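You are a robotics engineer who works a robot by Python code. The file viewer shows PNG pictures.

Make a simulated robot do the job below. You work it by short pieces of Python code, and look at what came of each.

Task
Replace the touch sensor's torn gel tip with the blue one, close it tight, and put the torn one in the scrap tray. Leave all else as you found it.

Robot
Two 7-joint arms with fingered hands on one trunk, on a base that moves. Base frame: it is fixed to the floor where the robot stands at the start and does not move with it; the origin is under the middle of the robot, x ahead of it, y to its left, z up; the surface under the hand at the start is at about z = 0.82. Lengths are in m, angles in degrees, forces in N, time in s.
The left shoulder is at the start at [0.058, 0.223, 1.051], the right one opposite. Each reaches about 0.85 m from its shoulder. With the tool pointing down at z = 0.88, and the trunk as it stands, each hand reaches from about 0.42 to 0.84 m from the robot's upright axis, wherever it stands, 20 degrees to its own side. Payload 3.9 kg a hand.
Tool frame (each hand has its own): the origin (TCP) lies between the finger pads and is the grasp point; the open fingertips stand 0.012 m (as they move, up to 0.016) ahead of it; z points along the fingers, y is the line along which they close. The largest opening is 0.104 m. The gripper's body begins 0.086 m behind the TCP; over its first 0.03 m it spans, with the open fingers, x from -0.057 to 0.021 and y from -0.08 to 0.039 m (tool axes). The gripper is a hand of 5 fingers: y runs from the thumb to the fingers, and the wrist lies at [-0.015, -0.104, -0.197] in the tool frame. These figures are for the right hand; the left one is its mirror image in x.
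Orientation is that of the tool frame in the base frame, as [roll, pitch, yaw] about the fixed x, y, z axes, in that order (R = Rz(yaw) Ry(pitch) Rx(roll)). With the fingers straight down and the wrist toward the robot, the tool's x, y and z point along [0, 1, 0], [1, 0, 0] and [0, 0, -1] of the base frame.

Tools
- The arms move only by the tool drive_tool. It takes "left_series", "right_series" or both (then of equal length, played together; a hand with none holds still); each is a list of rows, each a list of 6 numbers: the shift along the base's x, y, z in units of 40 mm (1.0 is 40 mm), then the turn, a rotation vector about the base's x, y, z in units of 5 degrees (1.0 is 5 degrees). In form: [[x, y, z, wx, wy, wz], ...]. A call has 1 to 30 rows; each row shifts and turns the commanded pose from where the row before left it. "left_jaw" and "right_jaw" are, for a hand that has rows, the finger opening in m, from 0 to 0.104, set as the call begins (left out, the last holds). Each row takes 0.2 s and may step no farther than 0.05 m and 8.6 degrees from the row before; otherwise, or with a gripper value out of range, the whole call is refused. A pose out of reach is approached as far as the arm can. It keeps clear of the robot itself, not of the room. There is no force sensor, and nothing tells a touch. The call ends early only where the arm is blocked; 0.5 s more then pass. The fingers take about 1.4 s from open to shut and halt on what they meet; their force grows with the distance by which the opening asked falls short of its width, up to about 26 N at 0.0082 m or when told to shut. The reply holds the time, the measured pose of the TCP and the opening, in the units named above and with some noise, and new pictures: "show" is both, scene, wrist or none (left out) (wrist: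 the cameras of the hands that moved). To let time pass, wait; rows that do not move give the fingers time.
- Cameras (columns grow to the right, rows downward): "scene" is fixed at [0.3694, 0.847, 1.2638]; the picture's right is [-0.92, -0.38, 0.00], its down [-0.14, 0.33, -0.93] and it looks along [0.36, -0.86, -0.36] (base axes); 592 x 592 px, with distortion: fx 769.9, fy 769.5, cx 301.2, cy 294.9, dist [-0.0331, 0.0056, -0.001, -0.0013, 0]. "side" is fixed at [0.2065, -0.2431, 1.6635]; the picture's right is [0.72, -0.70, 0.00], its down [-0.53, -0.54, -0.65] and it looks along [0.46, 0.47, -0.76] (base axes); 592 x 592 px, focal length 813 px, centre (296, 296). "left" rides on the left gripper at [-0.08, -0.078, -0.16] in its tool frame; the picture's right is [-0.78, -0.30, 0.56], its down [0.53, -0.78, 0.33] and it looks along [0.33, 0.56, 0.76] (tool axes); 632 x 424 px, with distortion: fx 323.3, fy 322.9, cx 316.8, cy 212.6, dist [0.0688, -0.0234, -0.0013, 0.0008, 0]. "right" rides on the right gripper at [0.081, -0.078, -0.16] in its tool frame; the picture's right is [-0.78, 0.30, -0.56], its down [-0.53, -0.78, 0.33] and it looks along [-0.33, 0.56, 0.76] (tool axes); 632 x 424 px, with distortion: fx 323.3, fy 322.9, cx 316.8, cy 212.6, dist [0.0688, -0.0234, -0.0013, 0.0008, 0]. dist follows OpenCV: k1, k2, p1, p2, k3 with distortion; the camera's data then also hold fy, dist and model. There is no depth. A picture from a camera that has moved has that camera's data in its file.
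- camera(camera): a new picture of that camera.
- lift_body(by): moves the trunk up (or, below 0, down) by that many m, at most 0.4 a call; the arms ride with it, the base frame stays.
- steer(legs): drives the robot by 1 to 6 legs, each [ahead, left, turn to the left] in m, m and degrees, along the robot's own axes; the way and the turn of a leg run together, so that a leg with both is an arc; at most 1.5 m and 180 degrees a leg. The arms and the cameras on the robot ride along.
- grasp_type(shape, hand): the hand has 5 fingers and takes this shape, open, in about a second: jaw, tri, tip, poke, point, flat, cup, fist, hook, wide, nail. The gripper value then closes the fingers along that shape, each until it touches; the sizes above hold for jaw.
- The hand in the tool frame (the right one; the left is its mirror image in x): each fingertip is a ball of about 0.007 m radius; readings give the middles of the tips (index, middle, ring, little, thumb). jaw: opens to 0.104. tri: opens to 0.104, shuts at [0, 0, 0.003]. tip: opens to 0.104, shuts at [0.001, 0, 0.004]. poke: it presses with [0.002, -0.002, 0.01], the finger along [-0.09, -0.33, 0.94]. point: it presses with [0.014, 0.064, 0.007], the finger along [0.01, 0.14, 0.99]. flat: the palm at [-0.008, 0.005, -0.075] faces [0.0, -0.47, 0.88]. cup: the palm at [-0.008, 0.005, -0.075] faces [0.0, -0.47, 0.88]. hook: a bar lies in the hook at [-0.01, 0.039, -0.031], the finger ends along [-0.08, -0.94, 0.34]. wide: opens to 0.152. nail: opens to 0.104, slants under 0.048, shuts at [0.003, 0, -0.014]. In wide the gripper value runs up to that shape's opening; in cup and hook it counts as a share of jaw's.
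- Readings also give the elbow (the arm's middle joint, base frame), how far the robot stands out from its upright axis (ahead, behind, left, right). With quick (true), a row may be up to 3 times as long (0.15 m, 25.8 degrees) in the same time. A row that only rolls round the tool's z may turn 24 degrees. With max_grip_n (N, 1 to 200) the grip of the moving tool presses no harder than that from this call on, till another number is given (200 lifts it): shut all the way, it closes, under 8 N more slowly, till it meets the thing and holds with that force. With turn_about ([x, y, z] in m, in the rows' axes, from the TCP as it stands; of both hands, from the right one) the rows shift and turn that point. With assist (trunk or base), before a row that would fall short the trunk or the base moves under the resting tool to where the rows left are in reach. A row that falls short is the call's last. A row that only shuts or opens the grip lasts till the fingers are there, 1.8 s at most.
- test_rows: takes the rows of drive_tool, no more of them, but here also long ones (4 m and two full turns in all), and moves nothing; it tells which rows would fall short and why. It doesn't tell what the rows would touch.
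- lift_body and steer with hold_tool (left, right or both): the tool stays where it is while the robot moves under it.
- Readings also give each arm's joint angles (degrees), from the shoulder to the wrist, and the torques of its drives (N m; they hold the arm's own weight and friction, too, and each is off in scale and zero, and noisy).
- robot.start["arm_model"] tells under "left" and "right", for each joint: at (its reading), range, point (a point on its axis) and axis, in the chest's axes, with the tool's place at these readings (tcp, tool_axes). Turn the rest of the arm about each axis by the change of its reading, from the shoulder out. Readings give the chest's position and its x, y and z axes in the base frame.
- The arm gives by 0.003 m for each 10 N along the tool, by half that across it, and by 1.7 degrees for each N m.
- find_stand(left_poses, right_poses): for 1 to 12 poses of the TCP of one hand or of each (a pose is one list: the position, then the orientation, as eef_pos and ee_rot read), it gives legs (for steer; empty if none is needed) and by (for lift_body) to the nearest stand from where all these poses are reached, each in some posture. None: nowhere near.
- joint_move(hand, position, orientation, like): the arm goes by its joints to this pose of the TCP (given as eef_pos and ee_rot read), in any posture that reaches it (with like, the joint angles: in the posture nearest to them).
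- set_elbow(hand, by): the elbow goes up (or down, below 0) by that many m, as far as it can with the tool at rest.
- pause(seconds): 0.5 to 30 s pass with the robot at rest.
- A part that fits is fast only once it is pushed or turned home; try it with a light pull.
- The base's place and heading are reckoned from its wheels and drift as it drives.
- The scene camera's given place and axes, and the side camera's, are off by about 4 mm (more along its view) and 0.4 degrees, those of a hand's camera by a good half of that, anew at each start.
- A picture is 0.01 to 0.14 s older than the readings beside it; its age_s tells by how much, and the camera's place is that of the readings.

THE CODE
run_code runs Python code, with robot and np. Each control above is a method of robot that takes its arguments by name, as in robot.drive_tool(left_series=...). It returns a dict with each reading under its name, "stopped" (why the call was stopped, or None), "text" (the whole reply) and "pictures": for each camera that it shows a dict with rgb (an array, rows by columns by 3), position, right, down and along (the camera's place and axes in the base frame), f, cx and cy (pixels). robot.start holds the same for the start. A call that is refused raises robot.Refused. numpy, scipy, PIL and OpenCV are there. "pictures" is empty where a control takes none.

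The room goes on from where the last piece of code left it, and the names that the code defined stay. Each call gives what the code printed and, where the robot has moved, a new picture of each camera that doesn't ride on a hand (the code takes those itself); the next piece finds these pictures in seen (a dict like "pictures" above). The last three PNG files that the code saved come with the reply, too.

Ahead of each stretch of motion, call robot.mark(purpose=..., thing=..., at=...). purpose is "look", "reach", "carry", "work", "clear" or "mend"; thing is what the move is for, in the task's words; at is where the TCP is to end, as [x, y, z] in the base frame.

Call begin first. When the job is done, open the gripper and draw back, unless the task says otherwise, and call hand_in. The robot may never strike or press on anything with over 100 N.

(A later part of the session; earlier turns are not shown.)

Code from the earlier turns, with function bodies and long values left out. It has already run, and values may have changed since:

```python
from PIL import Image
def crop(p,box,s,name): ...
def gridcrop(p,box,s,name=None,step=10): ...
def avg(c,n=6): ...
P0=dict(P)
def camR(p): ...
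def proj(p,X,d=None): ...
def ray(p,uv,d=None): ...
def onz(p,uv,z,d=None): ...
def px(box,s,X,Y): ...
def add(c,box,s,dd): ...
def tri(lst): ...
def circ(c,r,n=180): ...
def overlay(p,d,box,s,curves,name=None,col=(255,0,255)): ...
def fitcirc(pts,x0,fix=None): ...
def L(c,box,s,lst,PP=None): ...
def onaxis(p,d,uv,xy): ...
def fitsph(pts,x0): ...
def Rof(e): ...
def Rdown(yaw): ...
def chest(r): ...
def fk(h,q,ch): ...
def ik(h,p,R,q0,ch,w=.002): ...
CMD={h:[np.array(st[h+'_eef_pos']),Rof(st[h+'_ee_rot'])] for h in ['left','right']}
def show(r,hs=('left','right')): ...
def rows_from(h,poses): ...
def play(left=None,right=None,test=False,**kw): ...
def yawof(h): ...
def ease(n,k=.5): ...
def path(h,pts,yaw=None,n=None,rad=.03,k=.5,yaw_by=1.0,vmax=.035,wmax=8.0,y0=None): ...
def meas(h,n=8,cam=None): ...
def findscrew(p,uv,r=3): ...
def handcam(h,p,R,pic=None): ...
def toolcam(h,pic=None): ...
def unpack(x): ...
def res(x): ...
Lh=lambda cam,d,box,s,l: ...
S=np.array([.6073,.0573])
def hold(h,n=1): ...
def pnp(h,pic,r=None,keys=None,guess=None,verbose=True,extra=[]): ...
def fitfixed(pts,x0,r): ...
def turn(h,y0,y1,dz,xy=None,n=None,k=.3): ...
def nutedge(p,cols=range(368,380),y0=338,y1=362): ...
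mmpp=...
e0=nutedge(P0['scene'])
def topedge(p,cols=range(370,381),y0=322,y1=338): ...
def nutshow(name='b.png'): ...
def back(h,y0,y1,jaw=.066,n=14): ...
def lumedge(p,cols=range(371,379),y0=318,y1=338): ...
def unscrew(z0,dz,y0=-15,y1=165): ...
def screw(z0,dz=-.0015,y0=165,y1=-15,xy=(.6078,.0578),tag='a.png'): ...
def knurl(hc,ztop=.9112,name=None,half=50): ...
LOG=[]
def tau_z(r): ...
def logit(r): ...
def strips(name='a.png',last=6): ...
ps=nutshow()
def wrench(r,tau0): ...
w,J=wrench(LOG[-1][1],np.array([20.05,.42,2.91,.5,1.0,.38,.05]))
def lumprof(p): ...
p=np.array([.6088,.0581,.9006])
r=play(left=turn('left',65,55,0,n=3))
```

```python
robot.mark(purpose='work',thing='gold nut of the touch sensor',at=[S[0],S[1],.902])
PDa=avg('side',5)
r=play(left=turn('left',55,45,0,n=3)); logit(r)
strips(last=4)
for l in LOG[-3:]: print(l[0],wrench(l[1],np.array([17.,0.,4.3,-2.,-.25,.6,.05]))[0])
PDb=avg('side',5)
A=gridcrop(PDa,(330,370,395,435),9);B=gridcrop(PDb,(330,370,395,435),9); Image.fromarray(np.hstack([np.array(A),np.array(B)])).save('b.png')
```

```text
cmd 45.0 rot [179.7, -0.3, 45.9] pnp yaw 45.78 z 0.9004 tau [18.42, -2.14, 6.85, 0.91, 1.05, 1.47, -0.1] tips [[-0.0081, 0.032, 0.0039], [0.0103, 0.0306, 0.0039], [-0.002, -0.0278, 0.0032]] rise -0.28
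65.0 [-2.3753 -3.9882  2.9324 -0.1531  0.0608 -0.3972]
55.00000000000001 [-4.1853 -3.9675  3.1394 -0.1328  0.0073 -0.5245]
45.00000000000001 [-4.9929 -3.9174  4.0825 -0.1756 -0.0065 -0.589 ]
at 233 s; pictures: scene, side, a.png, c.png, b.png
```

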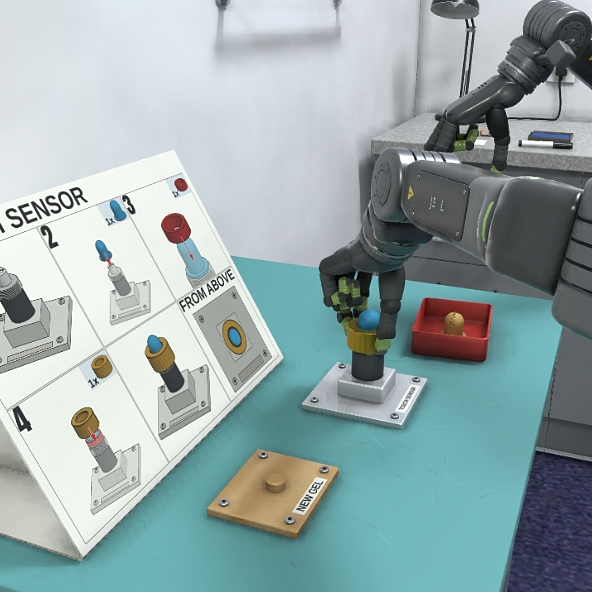

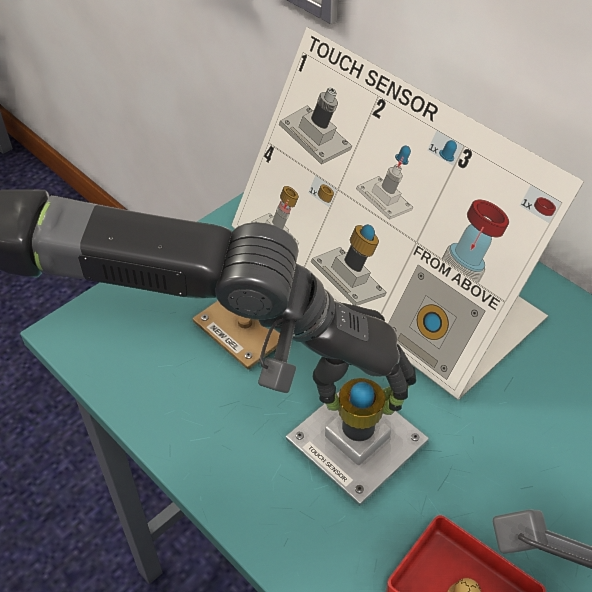

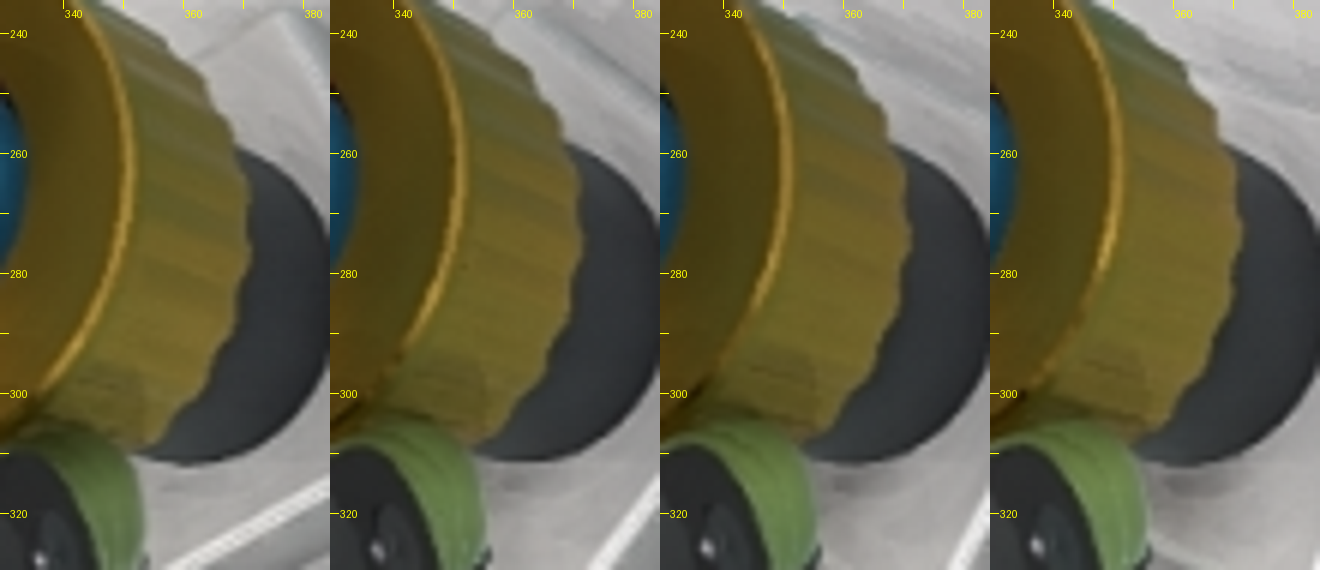

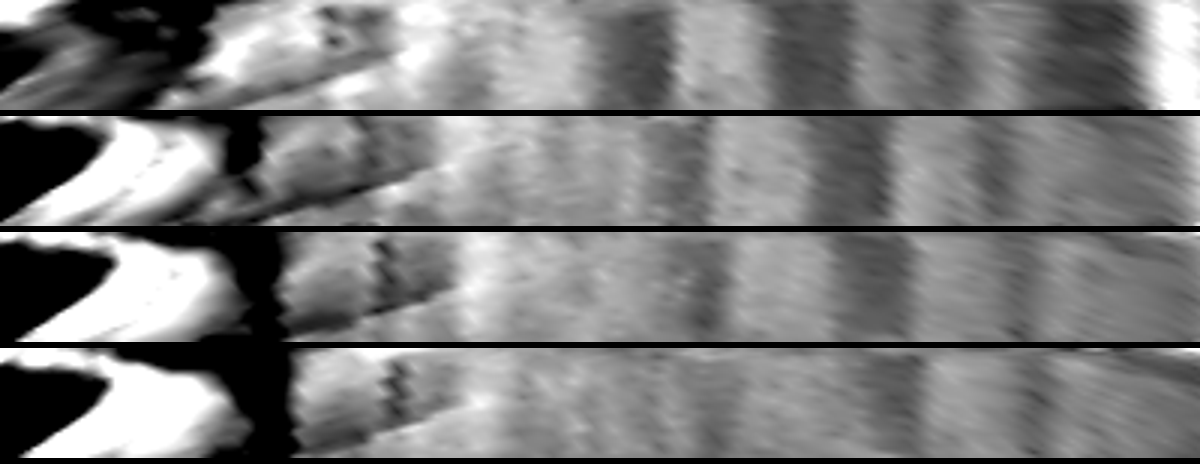

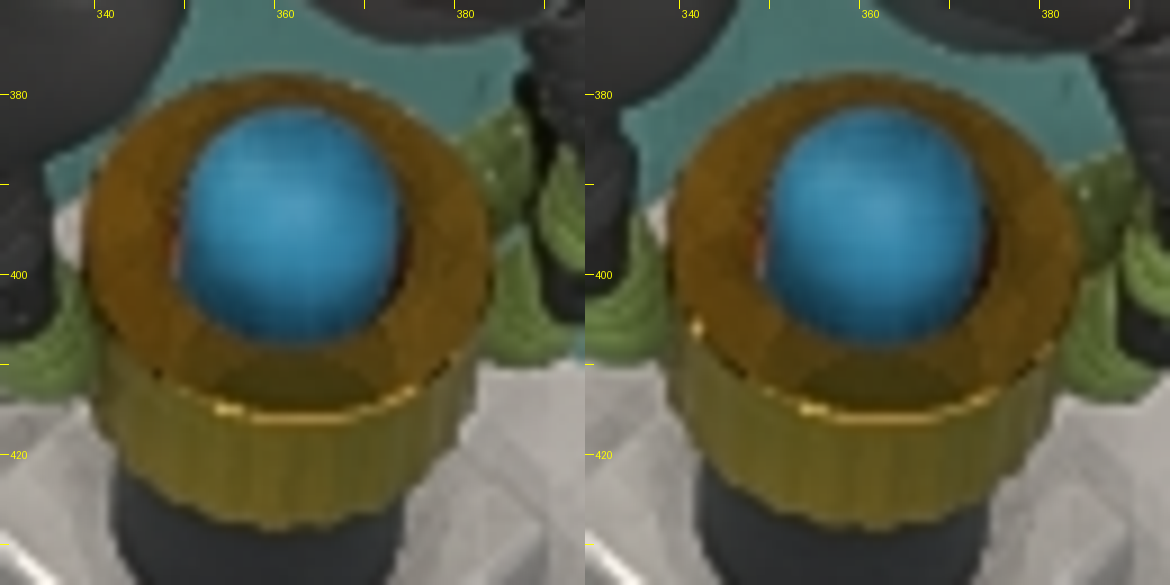

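```python
robot.mark(purpose='work',thing='gold nut of the touch sensor',at=[S[0],S[1],.902])
r=play(left=turn('left',45,34,0,n=3)); logit(r)
strips(last=4)
for l in LOG[-3:]: print(l[0],wrench(l[1],np.array([17.,0.,4.3,-2.,-.25,.6,.05]))[0])
PDc=avg('side',5)
A=gridcrop(PDb,(330,370,395,435),9);B=gridcrop(PDc,(330,370,395,435),9); Image.fromarray(np.hstack([np.array(A),np.array(B)])).save('b.png')
```

```text
cmd 34.0 rot [179.9, -0.2, 35.2] pnp yaw 35.24 z 0.8997 tau [18.66, -3.3, 6.69, 2.7, 2.13, 1.11, -0.02] tips [[-0.0081, 0.032, 0.0039], [0.0083, 0.0288, 0.0043], [0.0024, -0.026, 0.0032]] rise 18.65
55.00000000000001 [-4.1853 -3.9675  3.1394 -0.1328  0.0073 -0.5245]
45.00000000000001 [-4.9929 -3.9174  4.0825 -0.1756 -0.0065 -0.589 ]
34.00000000000001 [-8.4046 -5.8431  4.1974 -0.293  -0.019  -0.6928]
at 234 s; pictures: scene, side, a.png, c.png, b.png
```

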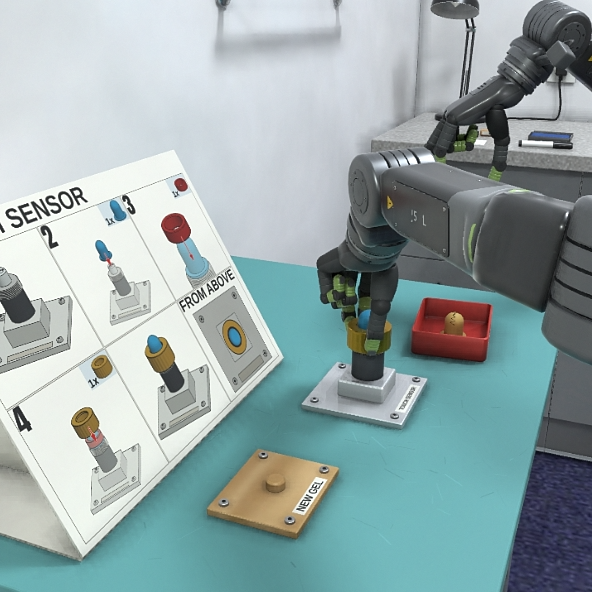

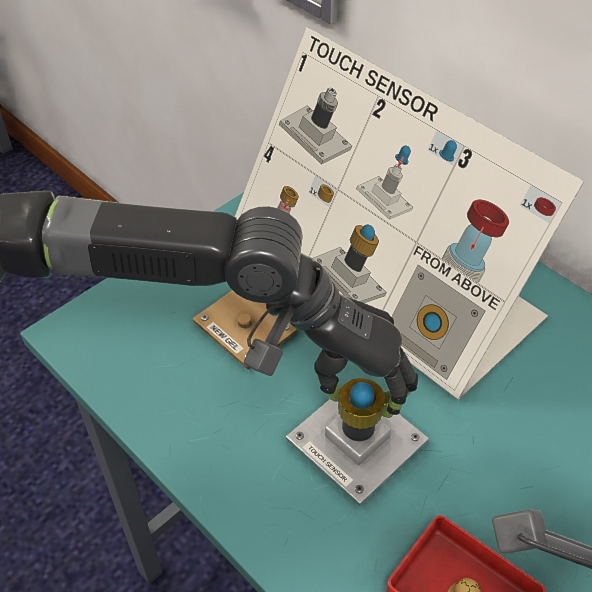

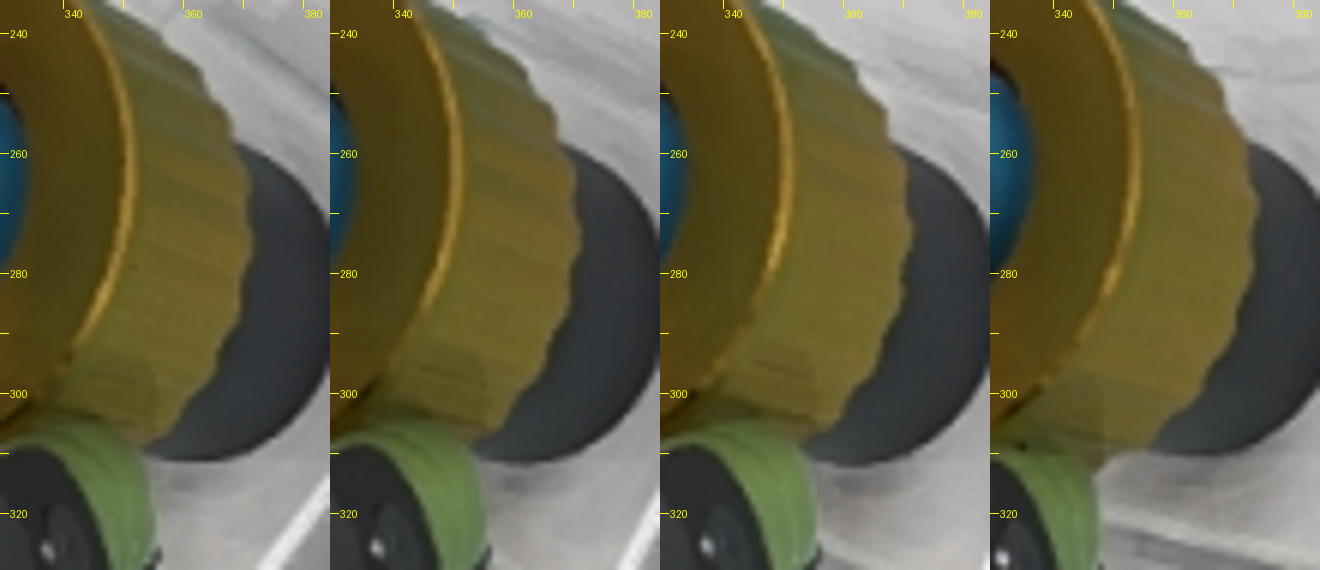

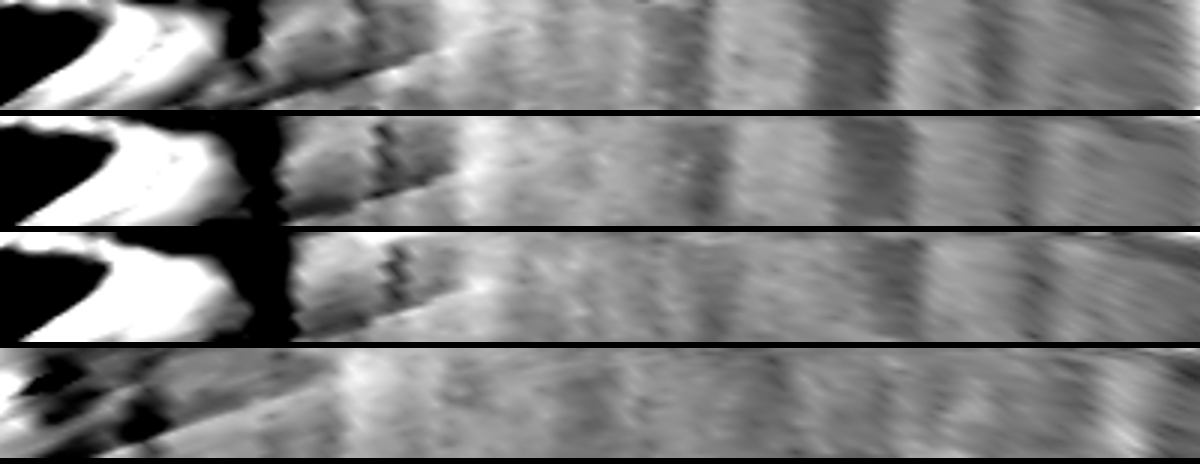

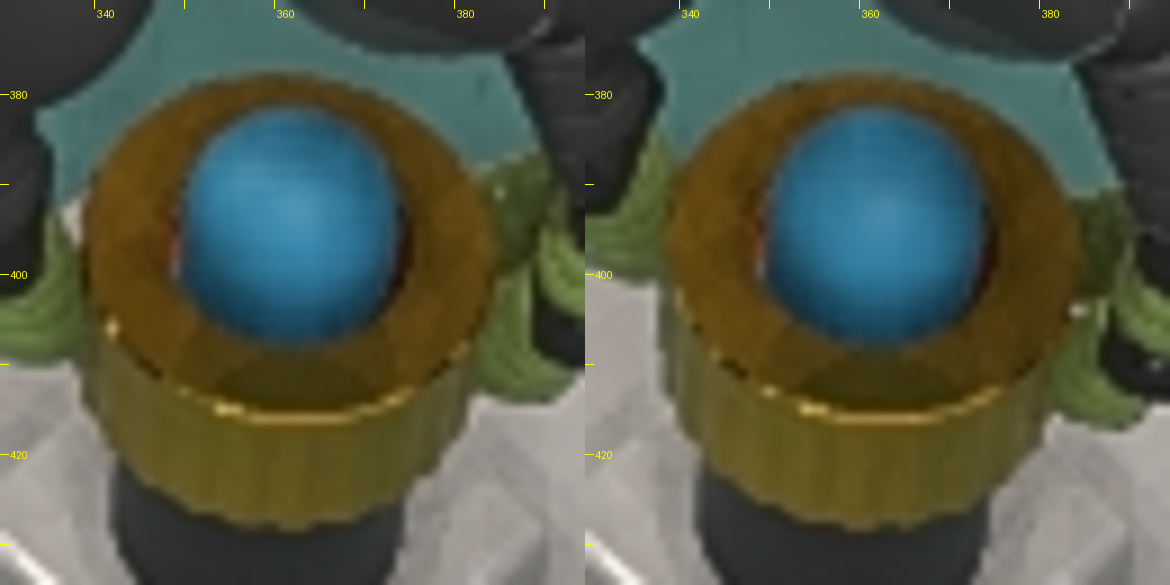

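```python
def edge(p,cols,y0,y1,ch):
    a=p['rgb'].astype(float)@np.array(ch); o=[]
    for x in cols:
        v=a[y0:y1,x]; t,b=v[:2].mean(),v[-2:].mean(); o.append(y0-.5+np.sum((v-b)/(t-b)))
    return np.array(o)
lum=[.299,.587,.114]
pd=avg('side',10); ps=avg('scene',10)
for nm,cols,y0,y1 in [('top back',range(358,366),373,381),('bottom front',range(354,368),423,432)]:
    a=edge(P0['side'],cols,y0,y1,lum); b=edge(pd,cols,y0,y1,lum); print('side',nm,np.round(b-a,2),'lower by mm %.2f'%(np.mean(b-a)/.58))
for nm,cols,y0,y1 in [('bottom',range(355,364),347,358),('bottom r',range(384,388),344,355),('top r',range(383,388),315,325)]:
    a=edge(P0['scene'],cols,y0,y1,lum); b=edge(ps,cols,y0,y1,lum); print('scene',nm,np.round(b-a,2),'lower by mm %.2f'%(np.mean(b-a)*mmpp))
A=gridcrop(P0['side'],(330,370,395,435),9);B=gridcrop(pd,(330,370,395,435),9); Image.fromarray(np.hstack([np.array(A),np.array(B)])).save('a.png')
nutshow()
```

```text
side top back [ 0.36  0.19  0.02  0.14 -0.03 -0.15 -0.35 -0.01] lower by mm 0.04
side bottom front [ 0.57  0.1  -0.23  0.06  0.19  0.61  0.64  0.5  -0.02 -0.98 -0.04  0.91  0.34  0.12] lower by mm 0.34
scene bottom [0.44 0.06 0.12 0.02 0.09 0.77 1.27 1.78 4.88] lower by mm 1.31
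scene bottom r [-0.88  0.4   0.47  0.23] lower by mm 0.07
scene top r [-29.01   2.16   1.77  -1.99  -0.51] lower by mm -6.93
at 234 s; pictures: a.png, b.png
```

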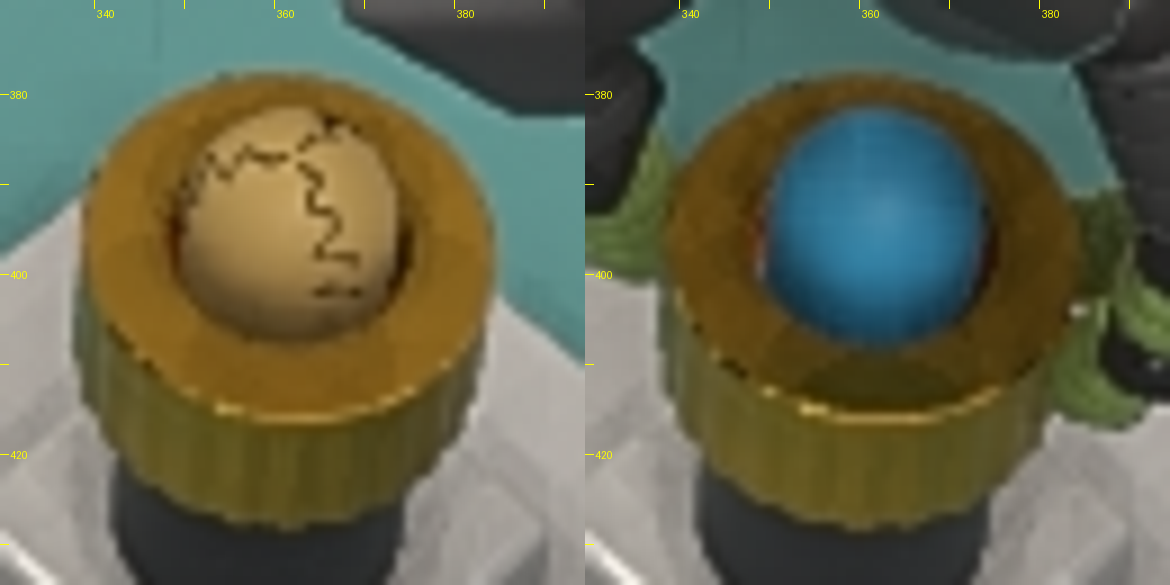

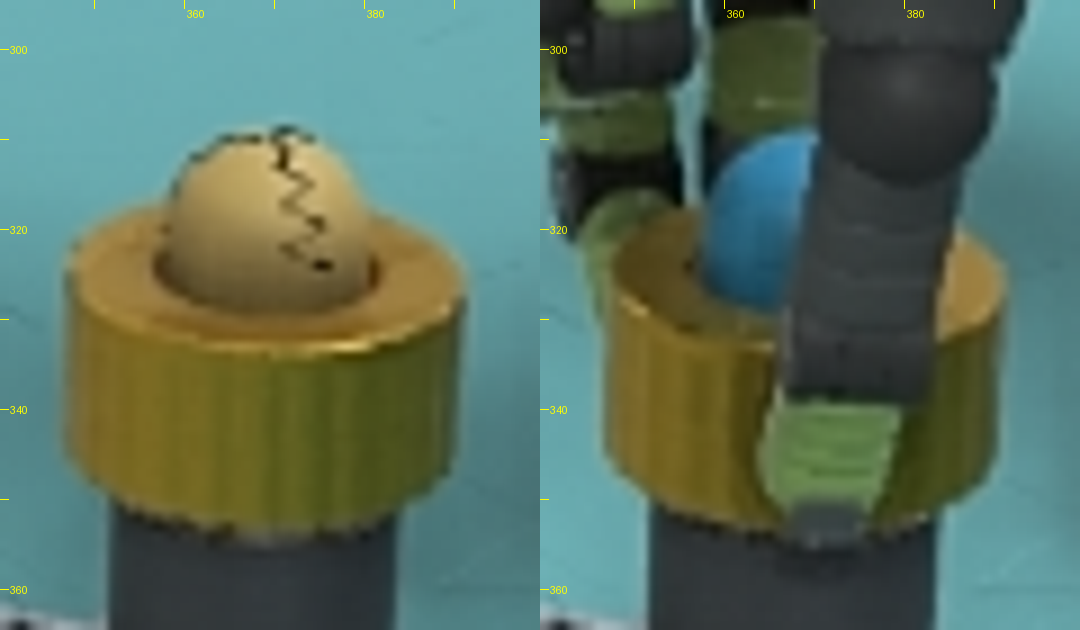

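```python
END=np.array([.52,.27,1.08])
robot.mark(purpose='clear',thing='gold nut of the touch sensor',at=list(END))
c=CMD['left'][0]
pl_=hold('left')+path('left',[[c[0],c[1],1.0],END],yaw=80,rad=.045,vmax=.035,k=.8)
r=play(left=pl_,left_jaw=.08); show(r)
ps=avg('scene',10); pd=avg('side',10)
print('rise mm',np.median((e0-nutedge(ps))*mmpp)); print(lumprof(P0['scene'])); print(lumprof(ps))
for nm,cols,y0,y1 in [('top back',range(358,366),373,381),('bottom front',range(354,368),423,432)]:
    a=edge(P0['side'],cols,y0,y1,lum); b=edge(pd,cols,y0,y1,lum); print('side',nm,'lower by mm %.2f'%(np.mean(b-a)/.58))
A=gridcrop(P0['scene'],(295,285,505,440),3);B=gridcrop(ps,(295,285,505,440),3); Image.fromarray(np.hstack([np.array(A),np.array(B)])).save('a.png')
nutshow()
```

```text
t 238.3 stopped None
left pos [0.5163, 0.2724, 1.0828] rot [179.9, 0.0, 80.0] open 0.0797 | cmd [0.52 0.27 1.08] [180.   0.  80.]
   q [143.4, 58.2, -104.5, 101.2, 96.6, -77.0, 33.4] tau [11.31, -5.59, 4.01, -2.79, -0.05, 0.78, -0.02]
   tips [[-0.009, 0.0474, 0.0037], [0.0098, 0.0469, 0.0033], [0.0245, -0.0071, -0.0551], [0.0366, -0.0081, -0.0619], [-0.0001, -0.0485, 0.0031]]
right pos [0.5586, -0.2403, 1.033] rot [179.8, 0.1, 110.2] open 0.0572 | cmd [ 0.56 -0.24  1.03] [-180.    0.  110.]
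   q [103.9, 52.0, -62.8, 96.9, -99.1, 86.0, -156.4] tau [13.16, -1.49, 6.4, -0.92, -0.26, -0.75, 0.06]
   tips [[0.0089, 0.0347, 0.0044], [-0.0086, 0.0348, 0.0032], [-0.0254, -0.0069, -0.0552], [-0.0364, -0.0078, -0.0628], [-0.0002, -0.0357, 0.0029]]
rise mm -0.12067510475375608
[ 75  86 100  99  95 155  90  77  80  81  81  80  80  80  80  79  80  81  80  80  81  80  80  80  82  77  54  45  46  47  49]
[ 56  73  96  93  85 145  82  73  79  80  80  80  81  81  82  81  81  81  81  82  82  82  83  82  84  71  61  48  49  52  53]
side top back lower by mm -0.03
side bottom front lower by mm 0.26
at 238 s; pictures: scene, side, a.png, b.png
```

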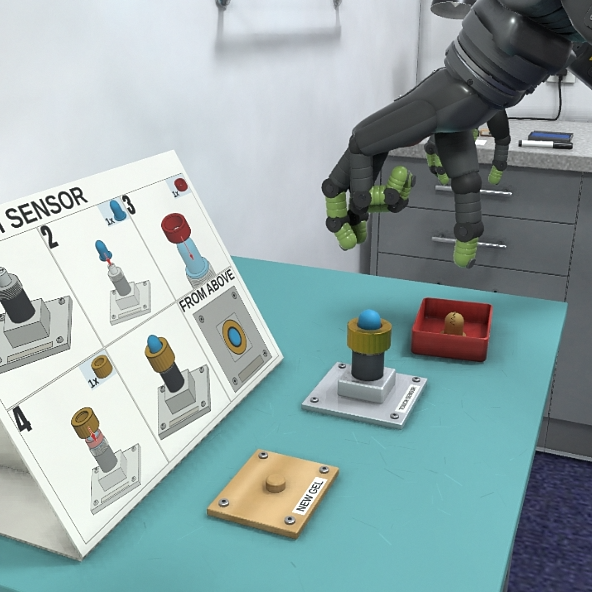

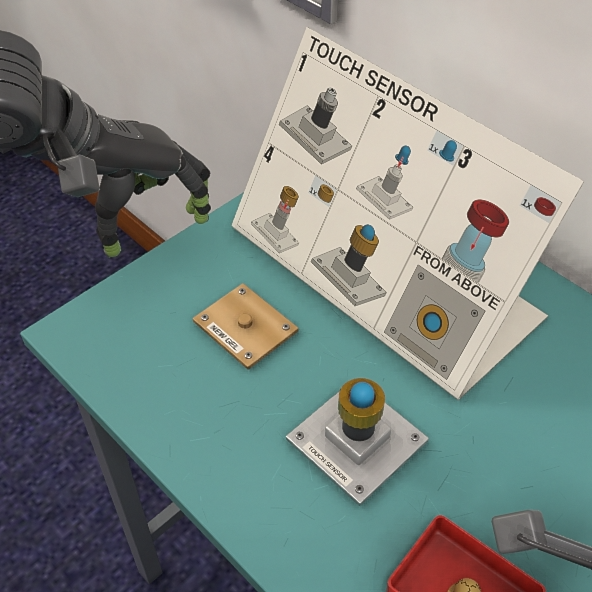

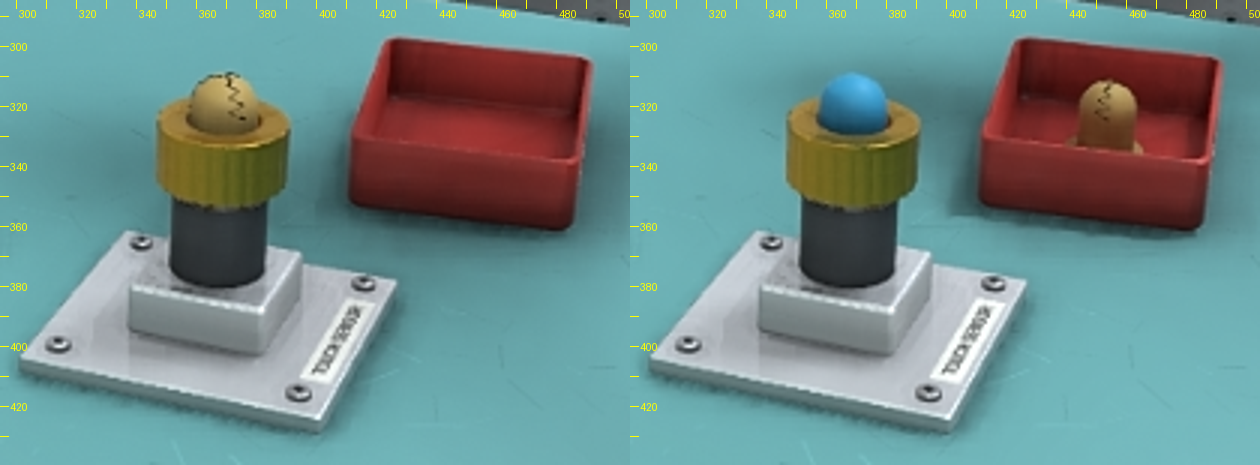

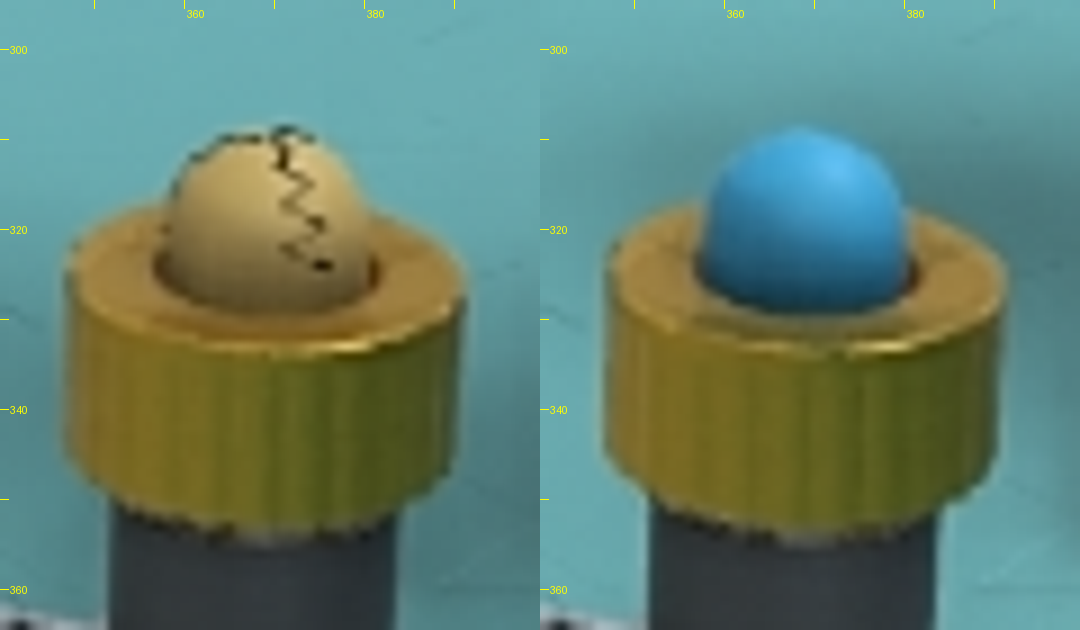

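Request:
hand_in()

```text
Handed in.
```

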